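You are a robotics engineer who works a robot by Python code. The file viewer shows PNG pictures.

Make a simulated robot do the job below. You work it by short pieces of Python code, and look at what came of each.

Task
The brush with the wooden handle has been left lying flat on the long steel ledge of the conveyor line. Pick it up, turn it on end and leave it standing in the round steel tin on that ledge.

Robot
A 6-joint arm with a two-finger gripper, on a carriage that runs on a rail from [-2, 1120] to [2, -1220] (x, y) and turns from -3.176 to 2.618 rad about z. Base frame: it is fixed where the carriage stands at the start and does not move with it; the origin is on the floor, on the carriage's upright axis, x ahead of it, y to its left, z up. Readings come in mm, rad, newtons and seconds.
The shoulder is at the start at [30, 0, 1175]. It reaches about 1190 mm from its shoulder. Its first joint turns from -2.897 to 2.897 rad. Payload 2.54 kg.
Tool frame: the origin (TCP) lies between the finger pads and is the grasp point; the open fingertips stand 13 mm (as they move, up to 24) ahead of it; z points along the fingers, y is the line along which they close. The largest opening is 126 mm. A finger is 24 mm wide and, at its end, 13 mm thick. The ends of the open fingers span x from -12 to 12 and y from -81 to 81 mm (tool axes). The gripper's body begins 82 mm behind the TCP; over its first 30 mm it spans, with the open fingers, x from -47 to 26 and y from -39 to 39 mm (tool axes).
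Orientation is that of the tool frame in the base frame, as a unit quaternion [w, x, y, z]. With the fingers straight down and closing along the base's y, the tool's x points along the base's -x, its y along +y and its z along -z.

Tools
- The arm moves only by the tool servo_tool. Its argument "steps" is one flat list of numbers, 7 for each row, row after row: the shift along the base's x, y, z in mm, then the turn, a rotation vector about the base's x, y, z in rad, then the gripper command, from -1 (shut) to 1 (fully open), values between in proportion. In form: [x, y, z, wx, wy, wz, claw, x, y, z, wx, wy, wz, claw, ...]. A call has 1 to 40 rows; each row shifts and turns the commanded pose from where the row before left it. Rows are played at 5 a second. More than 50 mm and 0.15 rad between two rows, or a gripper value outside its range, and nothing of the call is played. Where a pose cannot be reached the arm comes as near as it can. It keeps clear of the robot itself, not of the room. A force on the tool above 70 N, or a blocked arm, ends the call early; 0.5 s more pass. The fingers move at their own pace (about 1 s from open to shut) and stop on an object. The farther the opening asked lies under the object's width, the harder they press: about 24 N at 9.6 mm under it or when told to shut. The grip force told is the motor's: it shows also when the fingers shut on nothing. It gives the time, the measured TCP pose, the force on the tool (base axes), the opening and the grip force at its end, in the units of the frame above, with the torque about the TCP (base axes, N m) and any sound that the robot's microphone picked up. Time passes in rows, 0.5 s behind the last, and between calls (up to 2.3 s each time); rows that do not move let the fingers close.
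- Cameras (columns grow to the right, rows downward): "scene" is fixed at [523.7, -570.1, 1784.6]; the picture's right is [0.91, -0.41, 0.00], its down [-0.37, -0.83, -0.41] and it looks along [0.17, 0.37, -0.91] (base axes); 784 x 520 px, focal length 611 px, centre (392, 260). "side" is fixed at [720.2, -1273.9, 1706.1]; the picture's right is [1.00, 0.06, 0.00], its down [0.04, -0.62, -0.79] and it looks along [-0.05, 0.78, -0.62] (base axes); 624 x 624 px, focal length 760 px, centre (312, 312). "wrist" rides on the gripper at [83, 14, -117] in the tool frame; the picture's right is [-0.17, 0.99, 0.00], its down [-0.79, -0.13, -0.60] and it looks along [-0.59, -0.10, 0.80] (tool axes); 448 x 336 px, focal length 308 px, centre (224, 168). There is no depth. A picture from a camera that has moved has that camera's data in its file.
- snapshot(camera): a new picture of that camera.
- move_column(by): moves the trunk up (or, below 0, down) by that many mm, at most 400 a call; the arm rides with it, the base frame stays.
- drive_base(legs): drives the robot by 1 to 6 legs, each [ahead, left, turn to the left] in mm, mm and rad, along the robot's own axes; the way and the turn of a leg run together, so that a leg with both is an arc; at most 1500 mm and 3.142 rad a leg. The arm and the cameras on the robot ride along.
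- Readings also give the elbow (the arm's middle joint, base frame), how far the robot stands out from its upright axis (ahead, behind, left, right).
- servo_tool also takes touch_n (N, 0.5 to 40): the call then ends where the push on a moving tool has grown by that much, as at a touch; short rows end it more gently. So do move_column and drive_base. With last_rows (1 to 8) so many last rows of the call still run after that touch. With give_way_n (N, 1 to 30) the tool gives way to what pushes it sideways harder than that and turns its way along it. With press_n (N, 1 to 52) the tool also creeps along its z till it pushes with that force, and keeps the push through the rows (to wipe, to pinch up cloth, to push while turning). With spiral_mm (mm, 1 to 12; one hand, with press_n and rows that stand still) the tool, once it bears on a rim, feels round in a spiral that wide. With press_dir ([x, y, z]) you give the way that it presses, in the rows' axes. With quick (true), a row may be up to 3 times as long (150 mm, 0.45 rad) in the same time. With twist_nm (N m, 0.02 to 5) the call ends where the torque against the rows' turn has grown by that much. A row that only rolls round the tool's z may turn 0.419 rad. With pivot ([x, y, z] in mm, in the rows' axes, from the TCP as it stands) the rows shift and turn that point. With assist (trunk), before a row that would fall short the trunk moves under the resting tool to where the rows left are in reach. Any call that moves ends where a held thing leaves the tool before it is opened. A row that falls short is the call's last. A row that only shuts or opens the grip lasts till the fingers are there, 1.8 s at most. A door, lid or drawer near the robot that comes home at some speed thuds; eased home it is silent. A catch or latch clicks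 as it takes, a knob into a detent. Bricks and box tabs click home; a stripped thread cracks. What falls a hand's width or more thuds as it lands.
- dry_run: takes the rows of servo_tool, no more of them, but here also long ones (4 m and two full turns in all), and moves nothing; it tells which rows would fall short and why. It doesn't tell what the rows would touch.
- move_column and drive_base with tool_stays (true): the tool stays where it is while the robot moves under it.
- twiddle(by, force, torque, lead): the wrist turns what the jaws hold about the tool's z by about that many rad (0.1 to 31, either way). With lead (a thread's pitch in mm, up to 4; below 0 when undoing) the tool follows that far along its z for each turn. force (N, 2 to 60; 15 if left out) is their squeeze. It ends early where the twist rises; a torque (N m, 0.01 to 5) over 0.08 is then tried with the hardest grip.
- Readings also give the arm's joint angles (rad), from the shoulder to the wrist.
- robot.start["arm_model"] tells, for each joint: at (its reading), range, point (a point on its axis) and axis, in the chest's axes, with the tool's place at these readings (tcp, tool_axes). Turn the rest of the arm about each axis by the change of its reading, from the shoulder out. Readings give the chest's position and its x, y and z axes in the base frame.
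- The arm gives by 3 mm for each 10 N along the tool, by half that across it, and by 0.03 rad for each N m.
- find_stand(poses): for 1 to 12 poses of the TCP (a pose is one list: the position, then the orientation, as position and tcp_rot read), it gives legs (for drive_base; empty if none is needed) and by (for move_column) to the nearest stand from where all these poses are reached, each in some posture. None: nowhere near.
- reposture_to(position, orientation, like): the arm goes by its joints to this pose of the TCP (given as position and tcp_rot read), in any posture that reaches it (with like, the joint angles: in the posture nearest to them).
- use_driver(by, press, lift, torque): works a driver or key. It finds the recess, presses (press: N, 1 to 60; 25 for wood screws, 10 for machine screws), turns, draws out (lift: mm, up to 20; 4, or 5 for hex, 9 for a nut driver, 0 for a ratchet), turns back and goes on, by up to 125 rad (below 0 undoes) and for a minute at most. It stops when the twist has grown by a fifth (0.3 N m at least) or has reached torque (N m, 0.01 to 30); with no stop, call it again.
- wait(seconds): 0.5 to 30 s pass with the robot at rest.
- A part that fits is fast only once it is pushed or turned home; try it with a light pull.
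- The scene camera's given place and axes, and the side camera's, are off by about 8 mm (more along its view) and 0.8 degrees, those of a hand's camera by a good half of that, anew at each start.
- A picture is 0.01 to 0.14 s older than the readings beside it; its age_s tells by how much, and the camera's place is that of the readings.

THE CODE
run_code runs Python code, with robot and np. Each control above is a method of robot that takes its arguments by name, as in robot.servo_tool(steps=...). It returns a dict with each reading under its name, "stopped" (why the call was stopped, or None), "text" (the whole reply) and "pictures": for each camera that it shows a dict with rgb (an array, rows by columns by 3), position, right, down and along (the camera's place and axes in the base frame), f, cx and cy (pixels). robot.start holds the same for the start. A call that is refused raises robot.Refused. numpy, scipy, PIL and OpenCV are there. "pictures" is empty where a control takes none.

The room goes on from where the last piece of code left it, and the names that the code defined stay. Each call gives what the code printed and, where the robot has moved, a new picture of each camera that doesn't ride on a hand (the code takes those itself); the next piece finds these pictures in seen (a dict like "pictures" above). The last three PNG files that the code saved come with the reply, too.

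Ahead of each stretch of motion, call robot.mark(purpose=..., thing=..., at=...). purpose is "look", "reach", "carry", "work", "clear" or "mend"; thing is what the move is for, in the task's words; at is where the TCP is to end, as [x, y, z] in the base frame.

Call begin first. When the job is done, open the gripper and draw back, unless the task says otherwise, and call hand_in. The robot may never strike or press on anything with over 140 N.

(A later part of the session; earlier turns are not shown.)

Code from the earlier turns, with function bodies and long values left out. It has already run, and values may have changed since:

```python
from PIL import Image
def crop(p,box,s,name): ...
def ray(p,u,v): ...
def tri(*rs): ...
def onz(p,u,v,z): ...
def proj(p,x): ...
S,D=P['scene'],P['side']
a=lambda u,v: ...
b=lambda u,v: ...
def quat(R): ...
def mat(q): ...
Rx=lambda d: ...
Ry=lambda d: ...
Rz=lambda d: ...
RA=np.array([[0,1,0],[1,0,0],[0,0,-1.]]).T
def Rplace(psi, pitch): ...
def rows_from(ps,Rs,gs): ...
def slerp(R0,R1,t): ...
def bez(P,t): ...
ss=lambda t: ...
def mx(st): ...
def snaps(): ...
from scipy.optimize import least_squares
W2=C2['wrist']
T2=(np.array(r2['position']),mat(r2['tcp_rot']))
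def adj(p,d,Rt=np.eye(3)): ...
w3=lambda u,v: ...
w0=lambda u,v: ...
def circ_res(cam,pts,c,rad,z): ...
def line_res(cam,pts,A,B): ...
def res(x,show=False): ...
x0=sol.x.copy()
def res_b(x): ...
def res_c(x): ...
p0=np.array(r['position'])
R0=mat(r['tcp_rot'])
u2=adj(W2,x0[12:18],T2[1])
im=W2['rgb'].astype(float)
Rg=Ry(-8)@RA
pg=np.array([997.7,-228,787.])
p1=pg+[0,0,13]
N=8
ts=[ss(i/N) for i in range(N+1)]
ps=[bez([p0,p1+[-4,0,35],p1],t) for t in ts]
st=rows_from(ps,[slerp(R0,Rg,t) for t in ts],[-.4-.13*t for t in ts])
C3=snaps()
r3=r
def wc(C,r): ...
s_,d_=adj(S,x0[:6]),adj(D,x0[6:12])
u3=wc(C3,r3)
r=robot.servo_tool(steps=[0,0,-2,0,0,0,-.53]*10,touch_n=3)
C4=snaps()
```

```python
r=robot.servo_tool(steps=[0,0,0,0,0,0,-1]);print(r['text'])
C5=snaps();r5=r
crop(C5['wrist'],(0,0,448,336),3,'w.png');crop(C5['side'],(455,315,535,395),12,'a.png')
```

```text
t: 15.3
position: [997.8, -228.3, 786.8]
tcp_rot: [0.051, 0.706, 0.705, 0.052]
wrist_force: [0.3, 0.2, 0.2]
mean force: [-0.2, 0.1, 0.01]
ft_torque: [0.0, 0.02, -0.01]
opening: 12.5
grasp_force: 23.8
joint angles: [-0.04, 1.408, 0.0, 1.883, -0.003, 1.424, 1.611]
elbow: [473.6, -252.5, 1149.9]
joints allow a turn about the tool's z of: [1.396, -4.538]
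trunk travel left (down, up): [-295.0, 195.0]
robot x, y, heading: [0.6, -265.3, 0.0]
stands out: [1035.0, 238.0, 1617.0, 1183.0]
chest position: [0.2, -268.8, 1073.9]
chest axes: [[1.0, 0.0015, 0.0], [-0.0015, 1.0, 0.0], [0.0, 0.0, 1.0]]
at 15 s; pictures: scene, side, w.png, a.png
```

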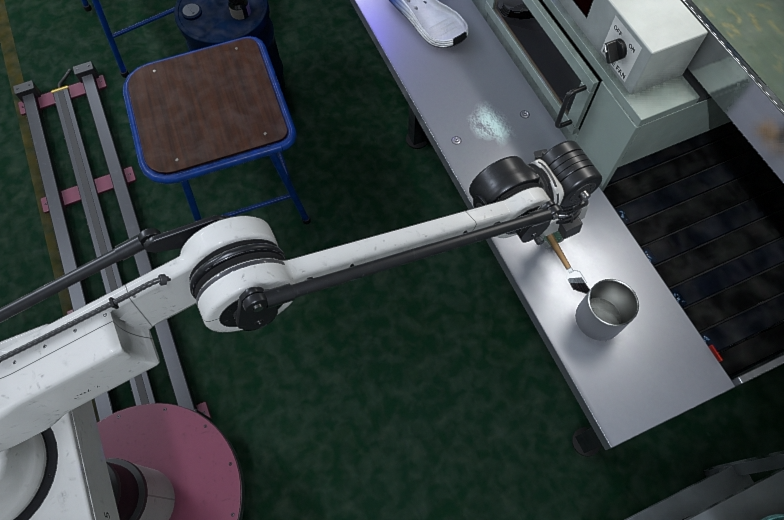

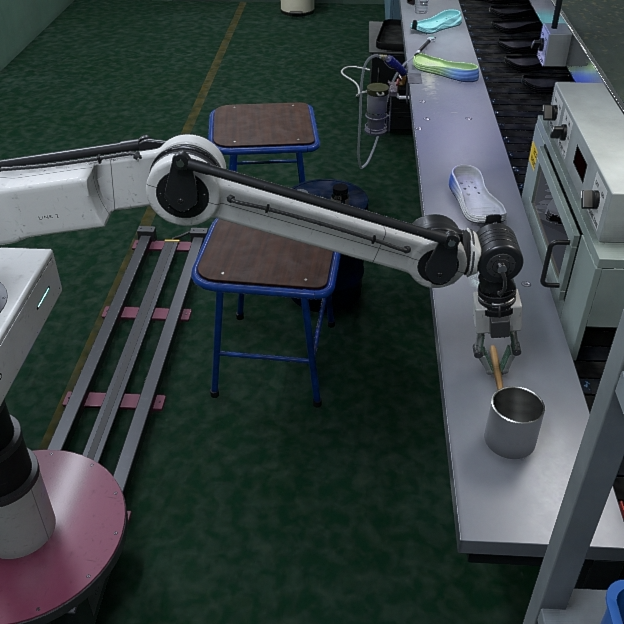

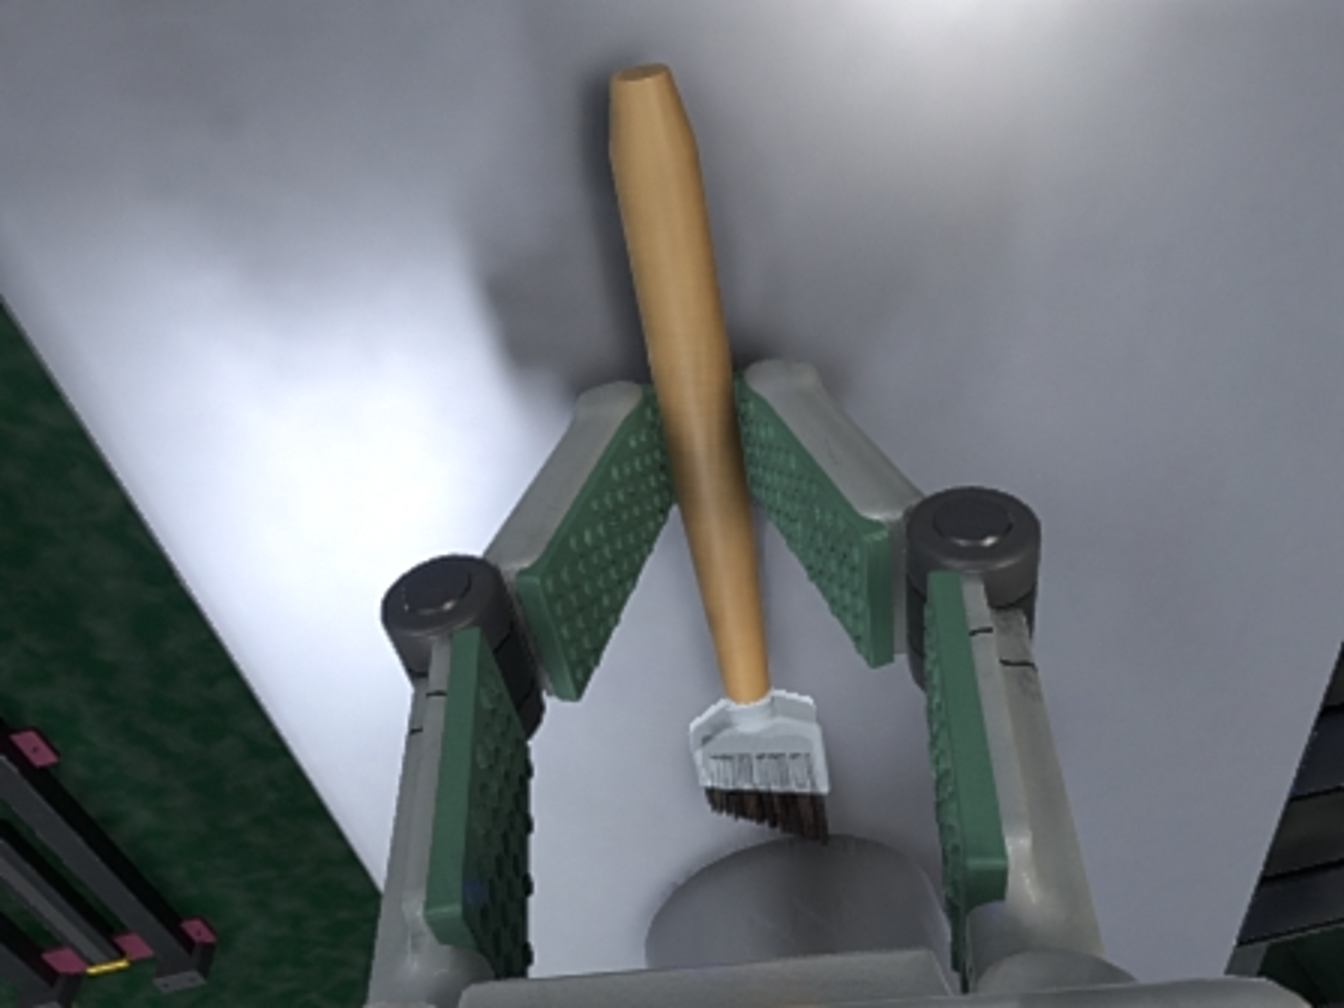

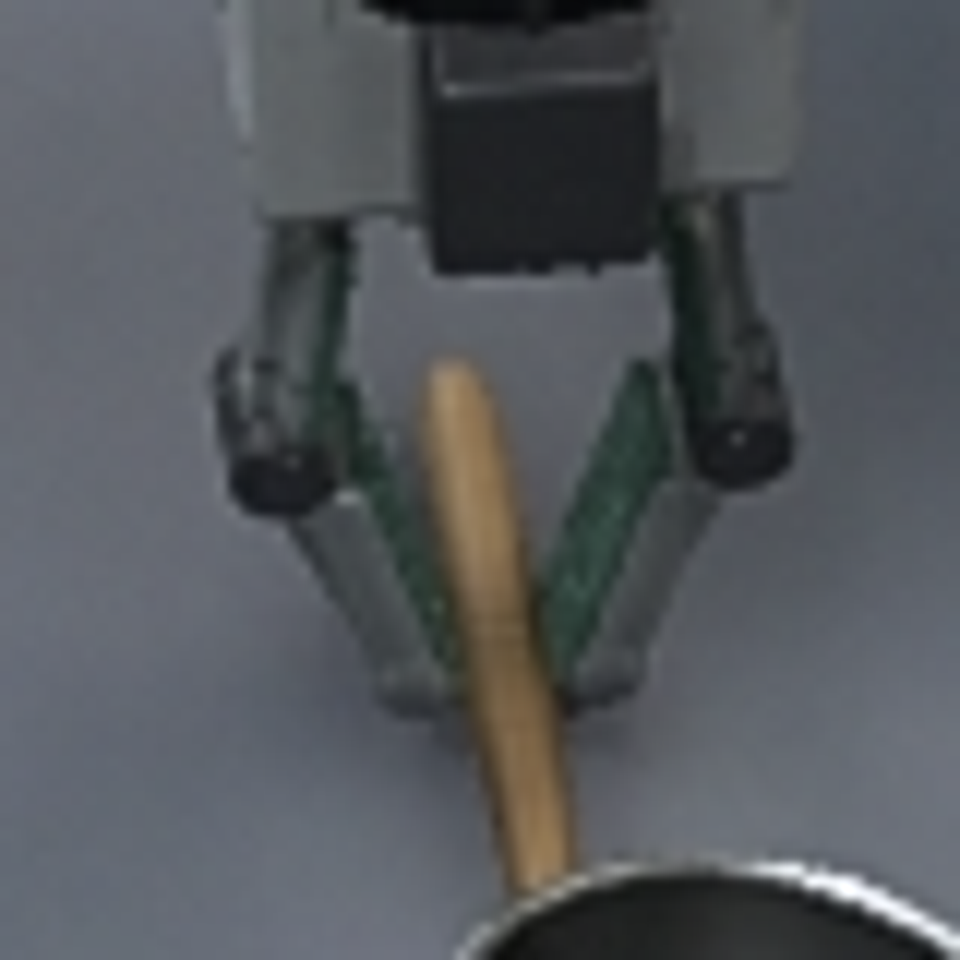

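```python
pG=np.array(r['position']);RG=mat(r['tcp_rot'])
loc=lambda X:RG.T@(np.array(X,float)-pG)
Hl,Jl,Al,B1l,B2l=loc([1000.8,-168,772]),loc([1000.2,-293.4,768.5]),loc([1000,-360,766.5]),loc([986.8,-333,767]),loc([1014.6,-360,766.5])
axl=(Hl-Al)/np.linalg.norm(Hl-Al);print(Hl,Al,axl)
tin=np.array([1000.2,-398,846.])
Rp=Rplace(40,1.6);print('axis',Rp@axl)
pL=pG+[-5,12,45]
def carry(pL,RL,N=22):
    A0=pL+RL@Al;A1=tin+[0,0,24]
    ps=[];Rs=[]
    for i in range(N+1):
        t=ss(i/N);A=bez([A0,A0+[-8,8,65],A1+[-5,35,20],A1],t);R=slerp(RL,Rp,t)
        ps.append(A-R@Al);Rs.append(R)
    return ps,Rs
ps,Rs=carry(pL,RG)
def dt(X):
    return np.hypot(max(0,np.linalg.norm(X[:2]-tin[:2])-41),max(0,X[2]-847))
print([round(min(dt(p+R@l) for l in (Al,B1l,B2l,Jl))) for p,R in zip(ps,Rs)])
print([round(min(dt(p+R@np.array(l)) for l in ([-47,39,-82],[-47,-39,-82],[-70,0,-150]))) for p,R in zip(ps,Rs)])
st=rows_from([pG]+ps,[RG]+Rs,[-1]*40);print(mx(st),robot.dry_run(steps=st)['text'],ps[-1])
robot.mark(purpose='carry',thing='brush with the wooden handle',at=(ps[-1]-[0,0,105]).tolist())
N=6
r=robot.servo_tool(steps=rows_from([bez([pG,pG+[0,9,12],pL],ss(i/N)) for i in range(N+1)],[RG]*(N+1),[-1]*(N+1)));print(r['text'])
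C6=snaps();r6=r
crop(C6['wrist'],(0,0,448,336),3,'w.png');crop(C6['side'],(440,300,560,420),8,'a.png')
```

```text
[60.281  0.728 15.158] [-131.728   -0.572   20.232] [ 1.     0.007 -0.026]
axis [ 0.006 -0.004  1.   ]
[9, 9, 10, 10, 10, 10, 9, 9, 13, 17, 22, 26, 29, 31, 31, 31, 30, 29, 27, 26, 24, 23, 23]
[119, 119, 121, 123, 127, 132, 137, 143, 147, 151, 153, 155, 155, 154, 151, 148, 144, 140, 136, 133, 131, 129, 129]
(23, np.float64(46.84015371452146), np.float64(0.11374231085991757)) every row is in reach [ 987.893 -409.074 1002.241]
t: 17.0
position: [992.2, -215.6, 831.3]
tcp_rot: [0.051, 0.706, 0.705, 0.052]
wrist_force: [0.0, -0.3, 0.3]
ft_torque: [0.02, -0.03, -0.02]
opening: 11.8
grasp_force: 23.4
joint angles: [-0.052, 1.328, 0.0, 1.861, -0.005, 1.424, 1.625]
elbow: [464.2, -244.4, 1184.5]
joints allow a turn about the tool's z of: [1.396, -4.538]
trunk travel left (down, up): [-295.0, 195.0]
robot x, y, heading: [0.6, -265.3, 0.0]
stands out: [1030.0, 238.0, 1617.0, 1183.0]
chest position: [0.1, -268.8, 1073.9]
chest axes: [[1.0, 0.0015, 0.0], [-0.0015, 1.0, 0.0], [0.0, 0.0, 1.0]]
at 17 s; pictures: scene, side, w.png, a.png
```

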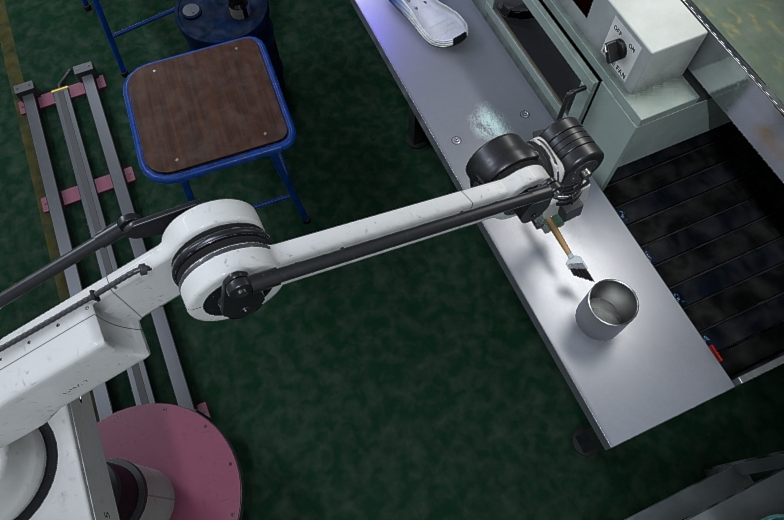

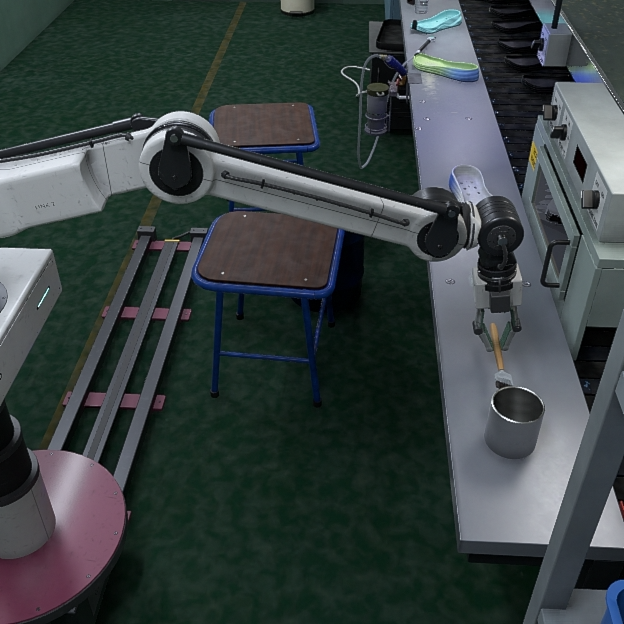

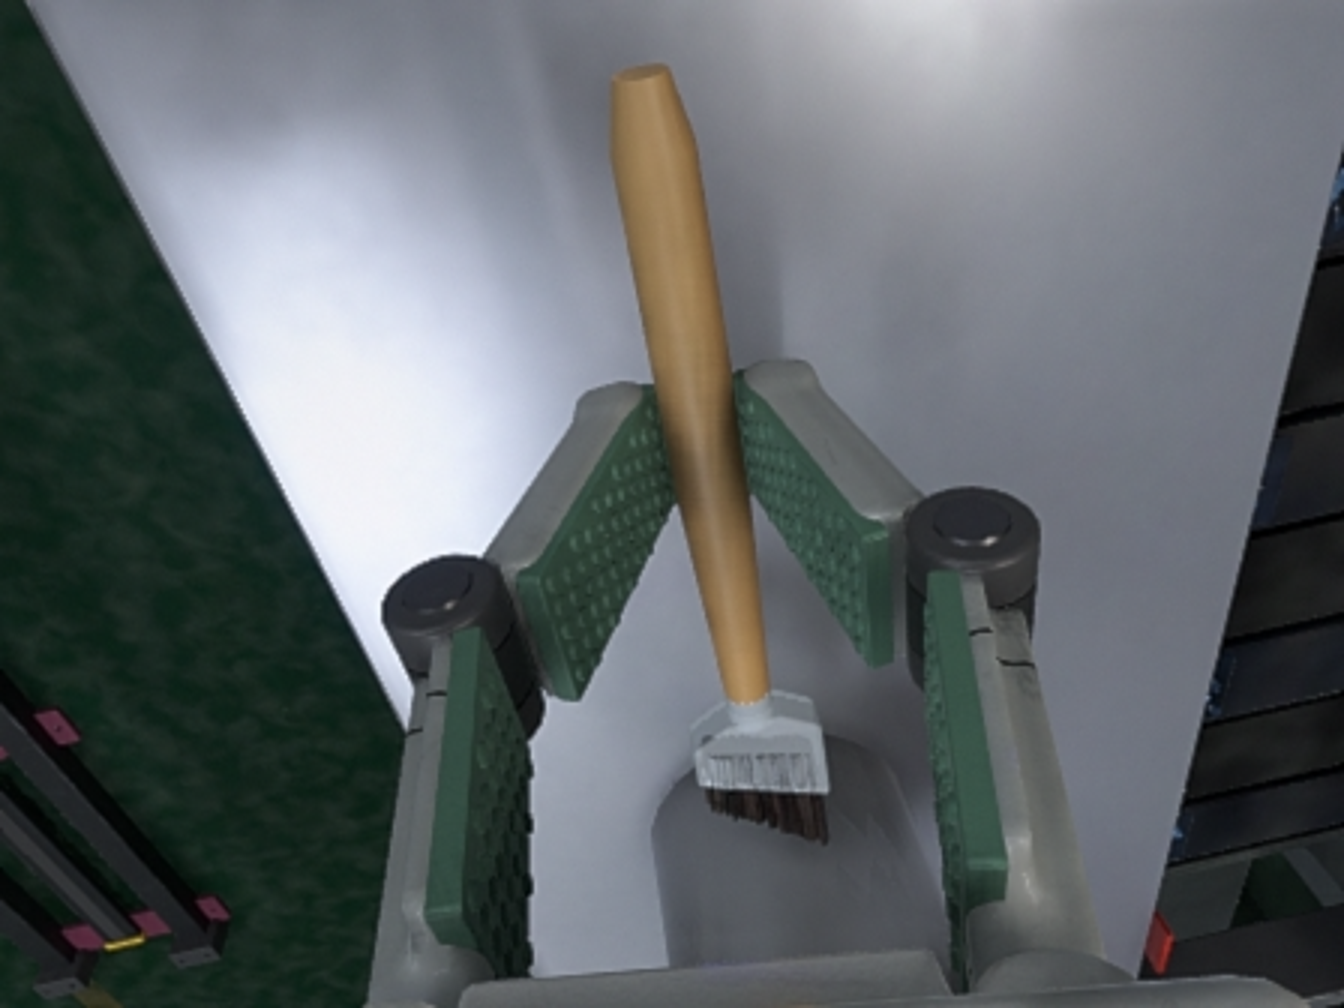

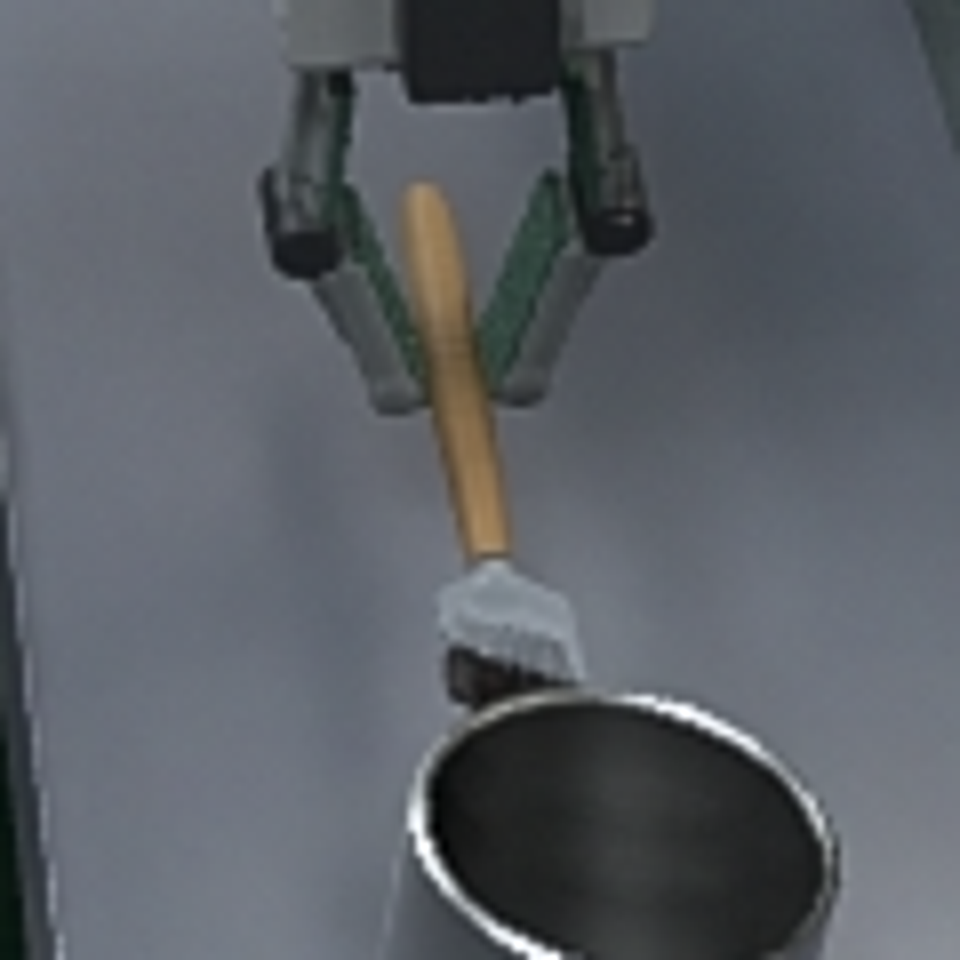

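```python
pL=np.array(r['position']);RL=mat(r['tcp_rot'])
N=22;A0=pL+RL@Al;A1=tin+[0,0,24];ps=[];Rs=[]
for i in range(N+1):
    t=ss(i/N);A=bez([A0,A0+[-8,18,70],A1+[-5,40,26],A1],t);R=slerp(RL,Rp,t)
    ps.append(A-R@Al);Rs.append(R)
print([round(min(dt(p+R@l) for l in (Al,B1l,B2l,Jl))) for p,R in zip(ps,Rs)])
st=rows_from(ps,Rs,[-1]*40);d=robot.dry_run(steps=st)['text'];print(mx(st),d)
assert 'every row' in d
r=robot.servo_tool(steps=st);print(r['text'])
C7=snaps();r7=r
crop(C7['wrist'],(0,0,448,336),3,'w.png');crop(C7['side'],(424,270,624,470),5,'a.png');crop(C7['scene'],(520,190,720,390),5,'b.png')
```

```text
[10, 10, 11, 12, 13, 14, 14, 15, 18, 23, 27, 30, 33, 34, 35, 34, 33, 31, 29, 27, 25, 23, 23]
(22, np.float64(19.850884236964806), np.float64(0.11374231085991757)) every row is in reach
t: 21.8
position: [989.4, -408.5, 1003.3]
tcp_rot: [-0.239, 0.673, 0.246, 0.655]
wrist_force: [0.8, -0.2, 0.4]
ft_torque: [-0.04, -0.03, 0.04]
opening: 11.8
grasp_force: 23.9
joint angles: [0.363, 1.138, 0.0, 2.231, 1.538, 1.063, 1.585]
elbow: [410.8, -409.4, 1260.5]
joints allow a turn about the tool's z of: [1.396, -4.538]
trunk travel left (down, up): [-295.0, 195.0]
robot x, y, heading: [0.6, -265.3, 0.0]
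stands out: [1018.0, 237.0, 1617.0, 1183.0]
chest position: [0.2, -268.9, 1073.9]
chest axes: [[1.0, 0.0015, -0.0001], [-0.0015, 1.0, 0.0], [0.0001, 0.0, 1.0]]
at 22 s; pictures: scene, side, w.png, a.png, b.png
```

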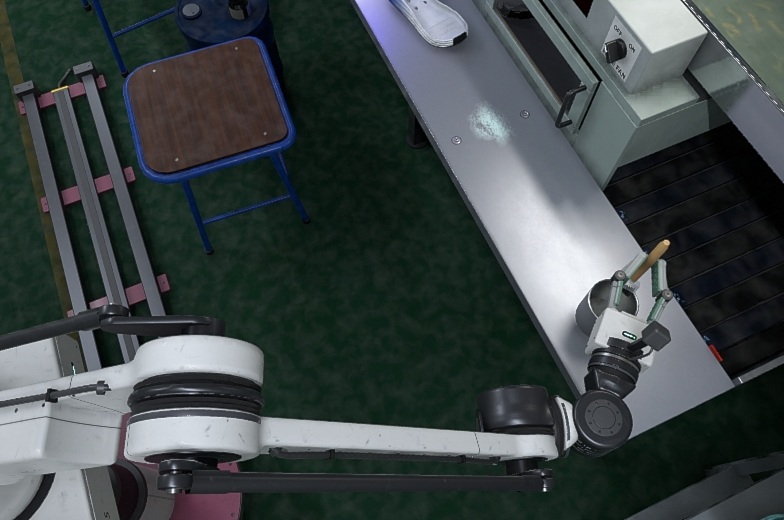

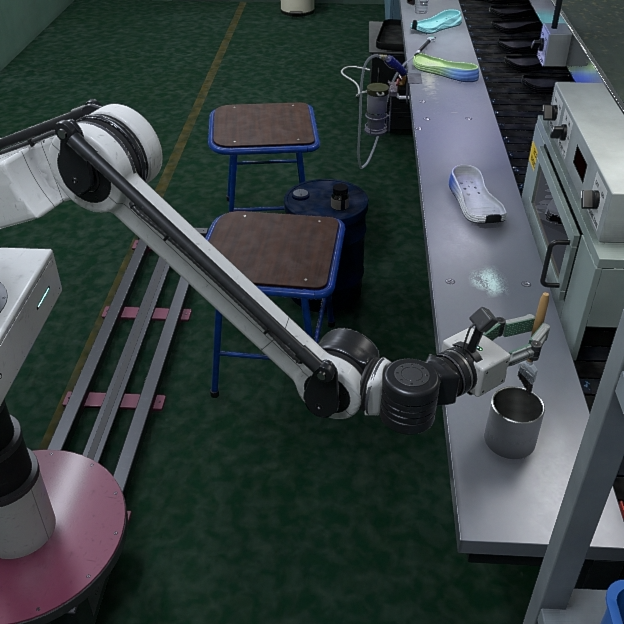

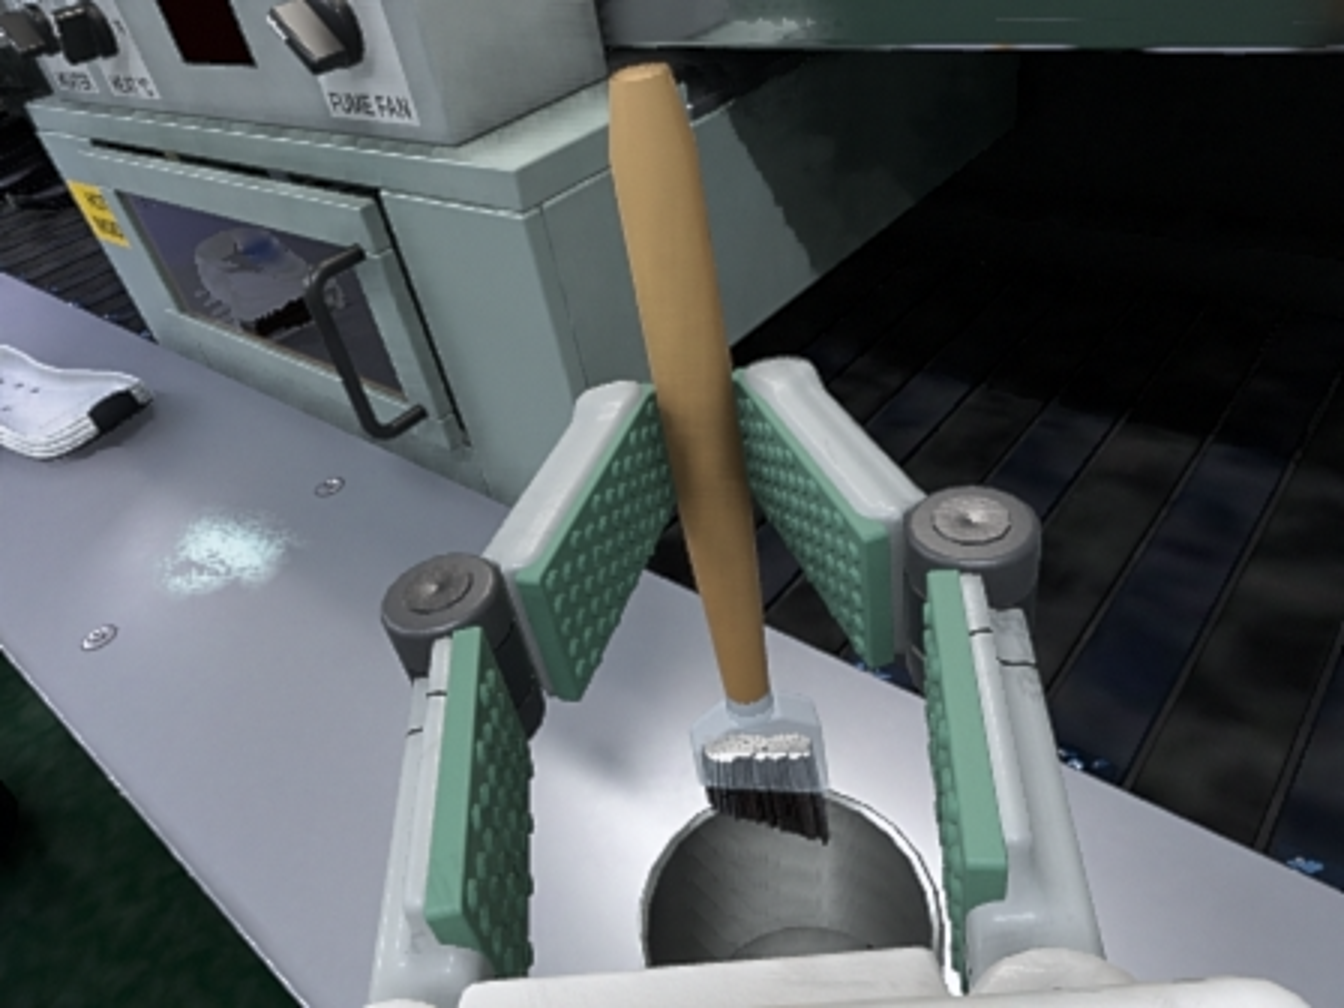

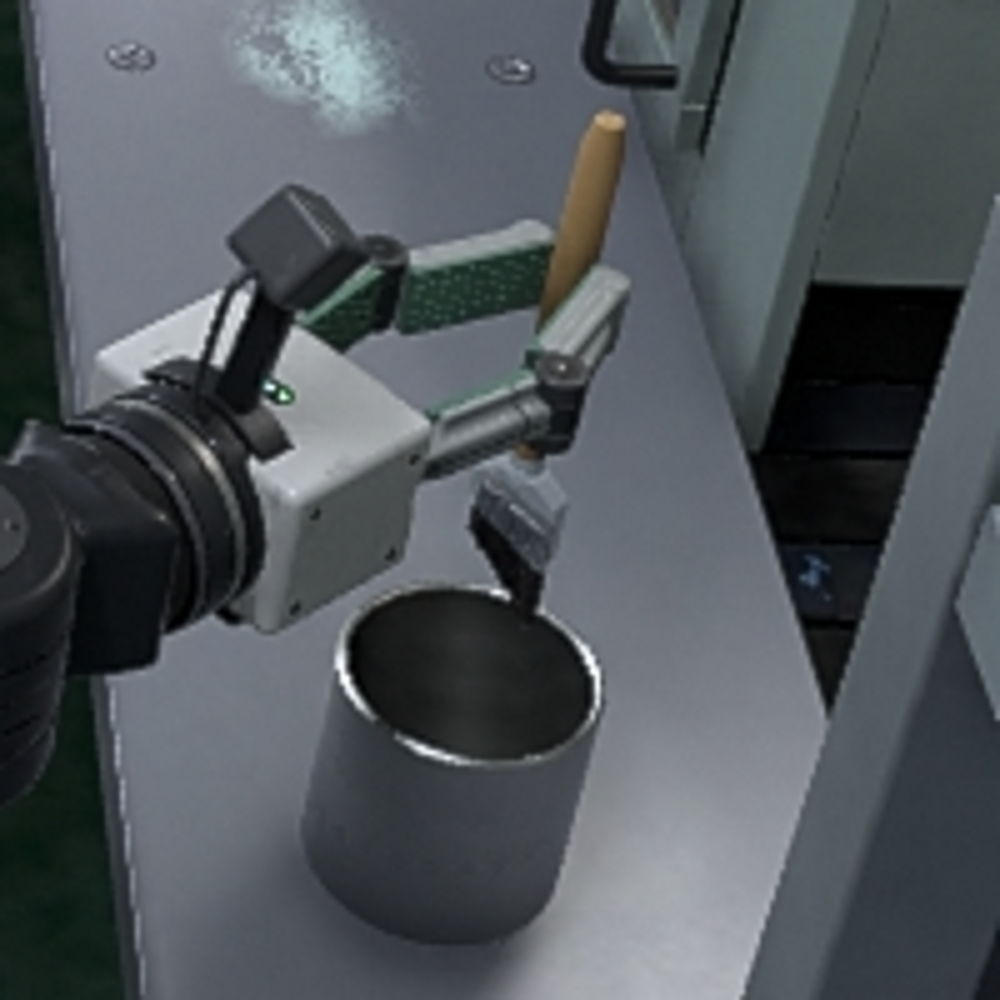

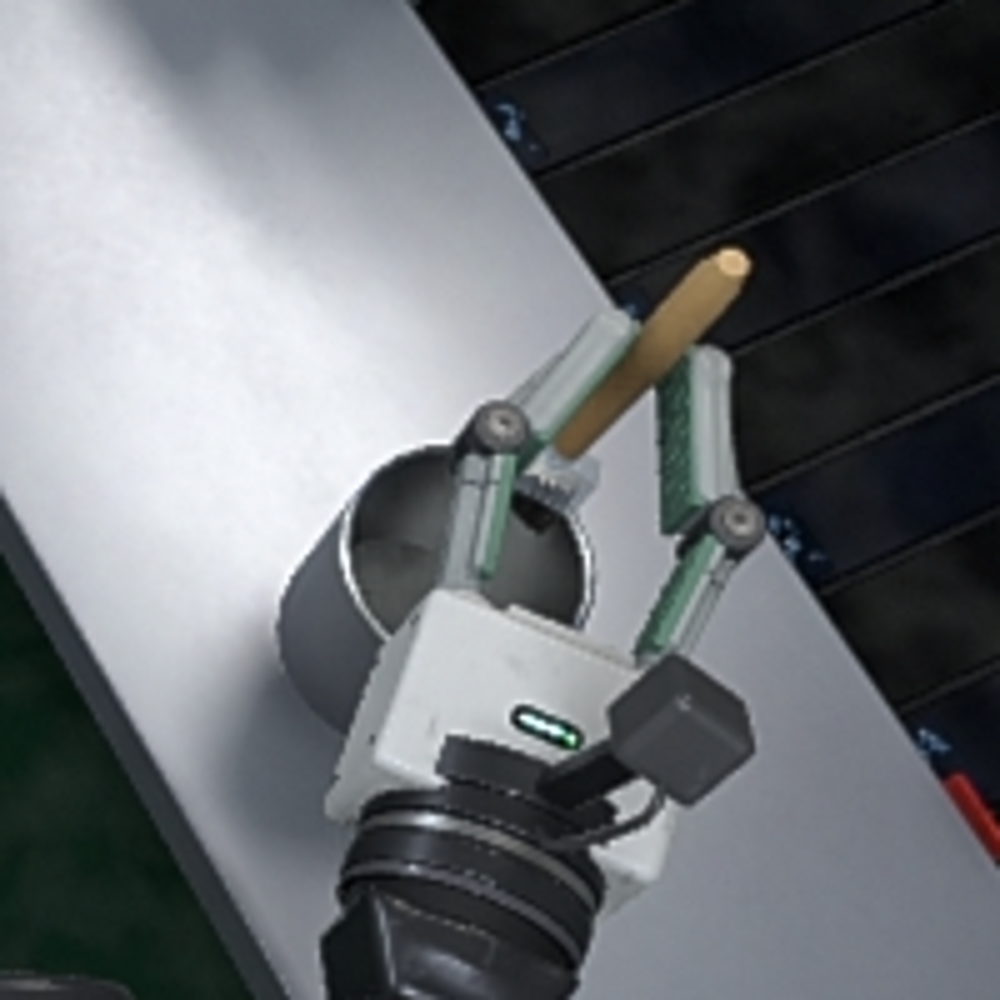

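```python
u7=wc(C7,r7);p0=np.array(r['position']);R0=mat(r['tcp_rot'])
print('H pred',p0+R0@Hl,'seen',tri(ray(s_,520+732/5,190+263/5),ray(d_,424+609/5,270+121/5),ray(u7,*w3(641,72))))
print('B2 pred',p0+R0@B2l,'seen',tri(ray(d_,424+527/5,270+625/5),ray(u7,*w3(826,842))))
pts=[w3(*q) for q in[(645,925),(655,872),(690,822),(850,802),(905,850),(938,920),(945,955)]]
f=least_squares(lambda x:circ_res(u7,pts,x[:2],40,x[2]),tin);print('rim',f.x,f.fun)
pts2=[a(*q) for q in[(520,618),(590,642),(640,685),(665,745)]]
f2=least_squares(lambda x:circ_res(s_,pts2,tin[:2],x[1],x[0])+circ_res(u7,[w3(740,950),w3(800,927),w3(870,940)],tin[:2],x[1],x[0]),[765,37]);print('floor',f2.x,f2.fun)
```

```text
H pred [1002.692 -398.205 1063.145] seen (array([1003.5, -394.5, 1062.3]), [1.2, 1.1, 2.0])
B2 pred [1012.724 -407.083  871.038] seen (array([1008.7, -410. ,  879.3]), [2.1, 2.1])
rim [ 995.55  -402.827  849.013] [-1.184  0.253  1.373  0.249 -1.514 -0.669  1.501]
floor [743.964  45.67 ] [ 1.06   1.629  1.978  1.138 -1.844 -1.308 -0.253]
at 22 s; pictures: none, as the robot has not moved
```

```python
from PIL import ImageDraw
f=least_squares(lambda x:circ_res(u7,pts,x[:2],x[2],846.5),[1000,-398,40]);print('rim',f.x,f.fun)
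f2=least_squares(lambda x:circ_res(s_,pts2,tin[:2],38.5,x[0]),[765]);print('floor',f2.x,f2.fun)
def over(cam,rgb,box,s,name,p,R):
    im=Image.fromarray(rgb).crop(box);im=im.resize((im.width*s,im.height*s),Image.BICUBIC);dr=ImageDraw.Draw(im)
    def dot(X,c):
        u,v=(proj(cam,X)-box[:2])*s;dr.ellipse([u-2,v-2,u+2,v+2],fill=c)
    for t in np.arange(0,6.28,.2):
        dot([tin[0]+40*np.cos(t),tin[1]+40*np.sin(t),846.5],'red');dot([tin[0]+38.5*np.cos(t),tin[1]+38.5*np.sin(t),764],'yellow')
    for l in (Hl,Jl,B1l,B2l):dot(p+R@l,'cyan')
    im.save(name)
over(u7,C7['wrist']['rgb'],(190,210,340,336),7,'w.png',p0,R0);over(s_,S['rgb'],(560,260,660,360),8,'a.png',pG,RG);over(d_,C7['side']['rgb'],(464,280,584,470),5,'b.png',p0,R0)
dirv=np.array([np.cos(np.radians(40)),np.sin(np.radians(40)),0])
def descent(N=12):
    A0=p0+R0@Al;A1=np.r_[999,-399.5,773]-dirv*7;R1=Rplace(40,1.6+21)
    ps=[];Rs=[]
    for i in range(N+1):
        t=ss(i/N);A=bez([A0,A0+[0,0,-60],A1],t);R=slerp(R0,R1,t**2)
        ps.append(A-R@Al);Rs.append(R)
    return ps,Rs
ps,Rs=descent();st=rows_from(ps,Rs,[-1]*40);print(mx(st),robot.dry_run(steps=st+[0,0,-15,0,0,0,-1])['text'],ps[-1])
print([round(min(dt(p-[0,0,10]+R@np.array(l)) for l in ([-47,0,-82],[-12,0,24],[-50,0,-150]))) for p,R in zip(ps,Rs)])
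```

```text
rim [ 996.477 -401.911   40.411] [-1.184  0.253  1.373  0.249 -1.514 -0.669  1.501]
floor [765.508] [ 0.112 -0.369  0.04   0.295]
(12, np.float64(12.915770541896595), np.float64(0.0599233079592997)) every row is in reach [1018.476 -383.905  902.387]
[117, 115, 109, 102, 93, 84, 76, 65, 53, 42, 33, 27, 25]
at 22 s; pictures: scene, side, w.png, a.png, b.png
```

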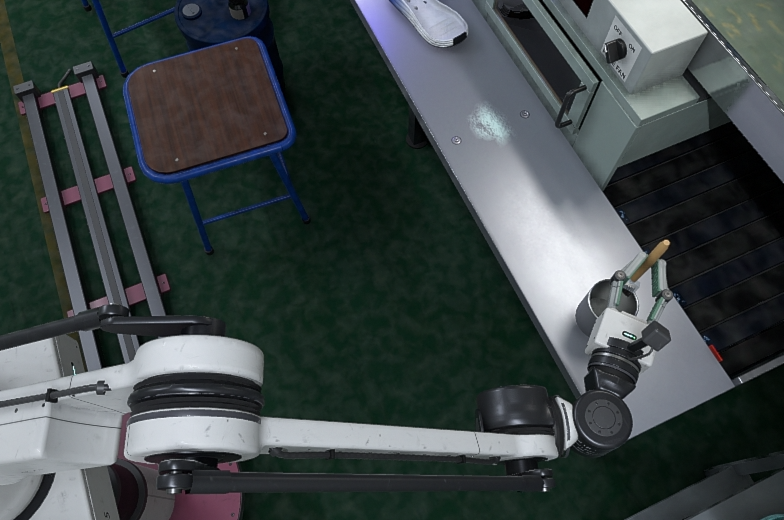

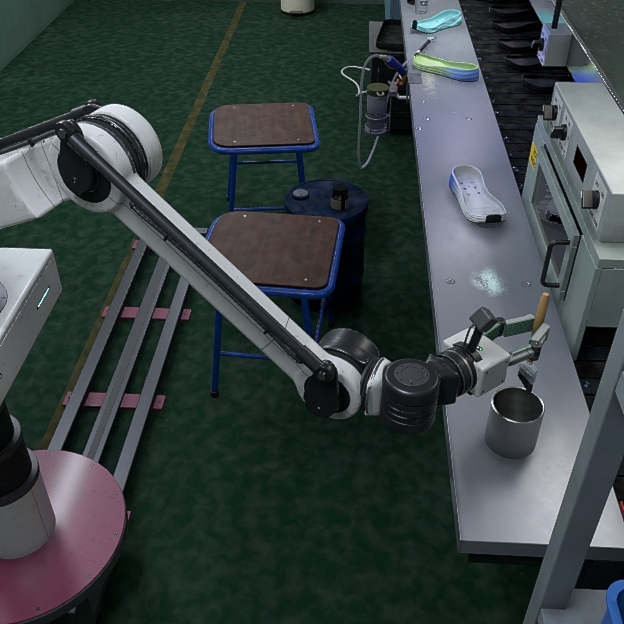

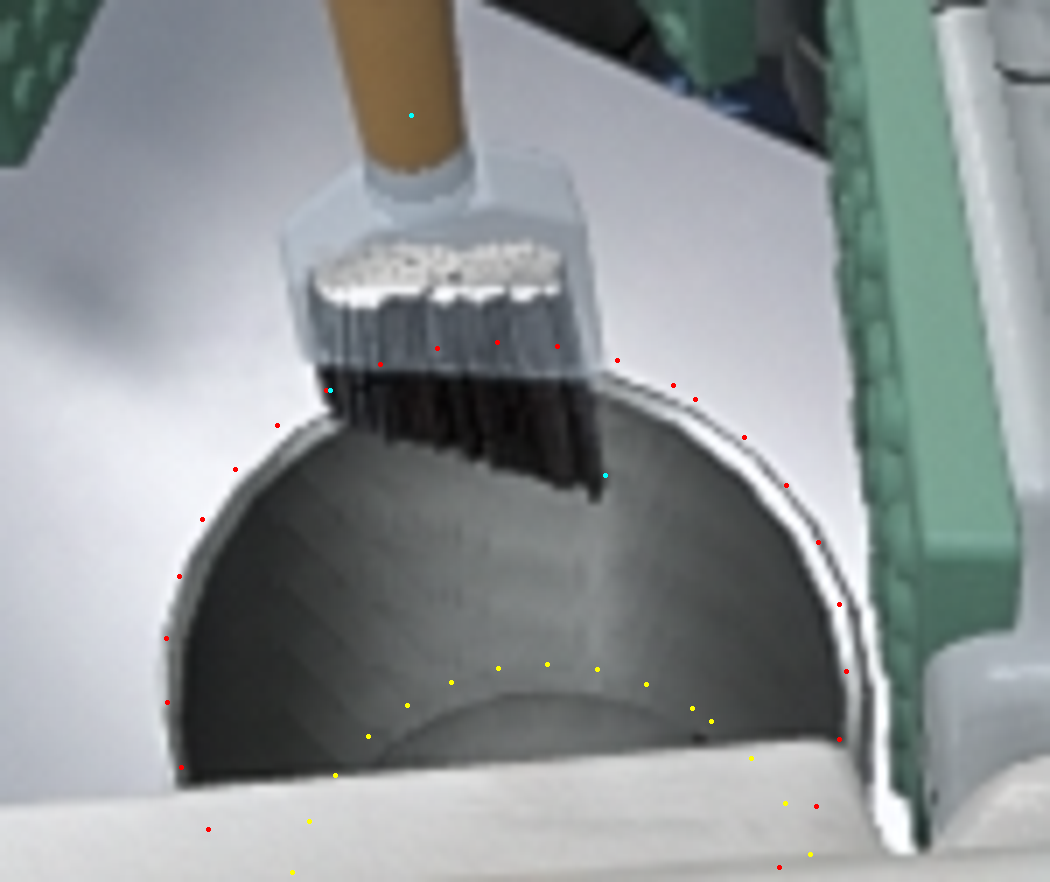

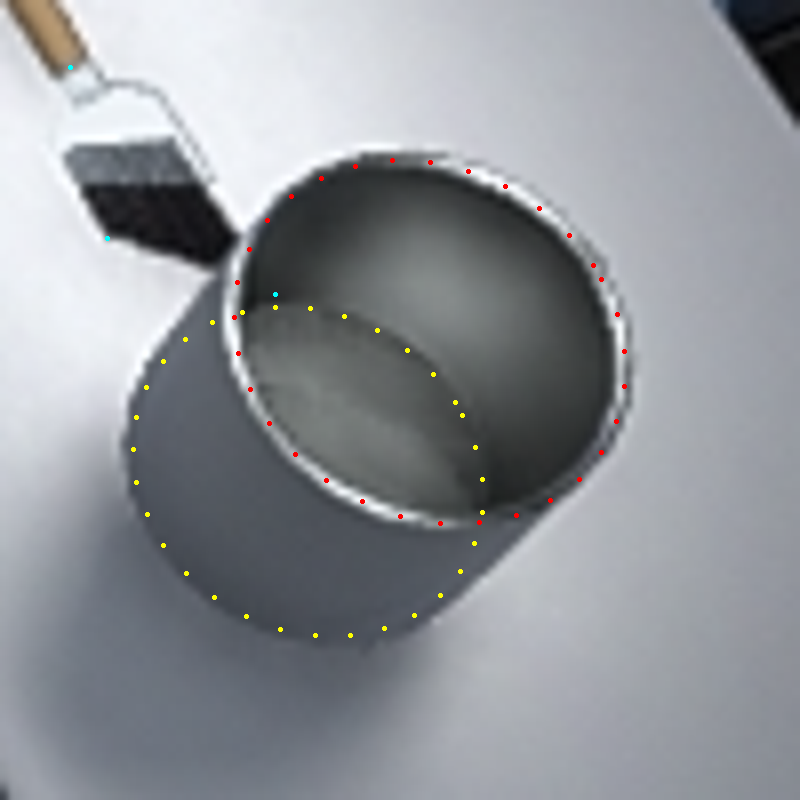

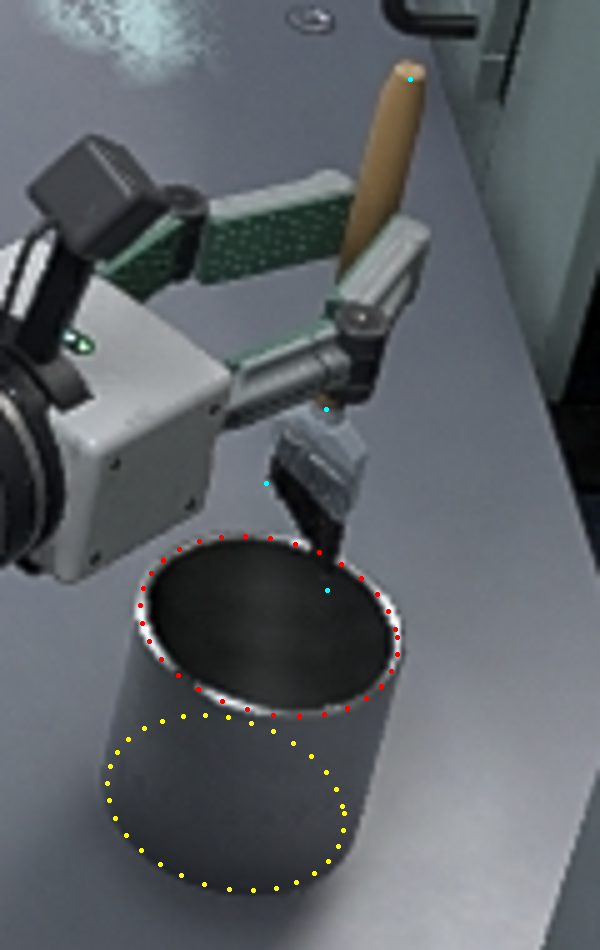

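```python
tin2=np.array([997.5,-401.5])
N=13;A0=p0+R0@Al;A1=np.r_[tin2,772]-dirv*7;R1=Rplace(40,1.6+22);ps=[];Rs=[]
for i in range(N+1):
    t=ss(i/N);A=bez([A0,A0+[-4,-4,-60],A1],t);R=slerp(R0,R1,t**2)
    ps.append(A-R@Al);Rs.append(R)
st=rows_from(ps,Rs,[-1]*40)
robot.mark(purpose='carry',thing='brush with the wooden handle',at=(ps[-1]-[0,0,9]).tolist())
r=robot.servo_tool(steps=st);print(r['text'])
C8=snaps();r8=r;p0=np.array(r['position']);R0=mat(r['tcp_rot']);print(p0+R0@Al)
crop(C8['wrist'],(0,0,448,336),3,'w.png');crop(C8['side'],(424,290,604,470),5,'a.png');crop(C8['scene'],(540,210,700,370),6,'b.png')
```

```text
t: 24.9
position: [1018.9, -385.3, 900.1]
tcp_rot: [-0.187, 0.786, 0.288, 0.514]
wrist_force: [-0.7, 0.2, 0.7]
ft_torque: [-0.01, 0.01, 0.01]
opening: 11.8
grasp_force: 23.6
joint angles: [0.304, 1.223, 0.0, 2.166, 1.091, 1.056, 1.82]
elbow: [431.4, -395.2, 1226.7]
joints allow a turn about the tool's z of: [1.047, -4.712]
trunk travel left (down, up): [-295.0, 195.0]
robot x, y, heading: [0.6, -265.3, 0.0]
stands out: [1049.0, 238.0, 1617.0, 1183.0]
chest position: [0.1, -268.8, 1073.9]
chest axes: [[1.0, 0.0015, 0.0], [-0.0015, 1.0, 0.0], [0.0, 0.0, 1.0]]
[ 992.438 -407.242  771.336]
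at 25 s; pictures: scene, side, w.png, a.png, b.png
```

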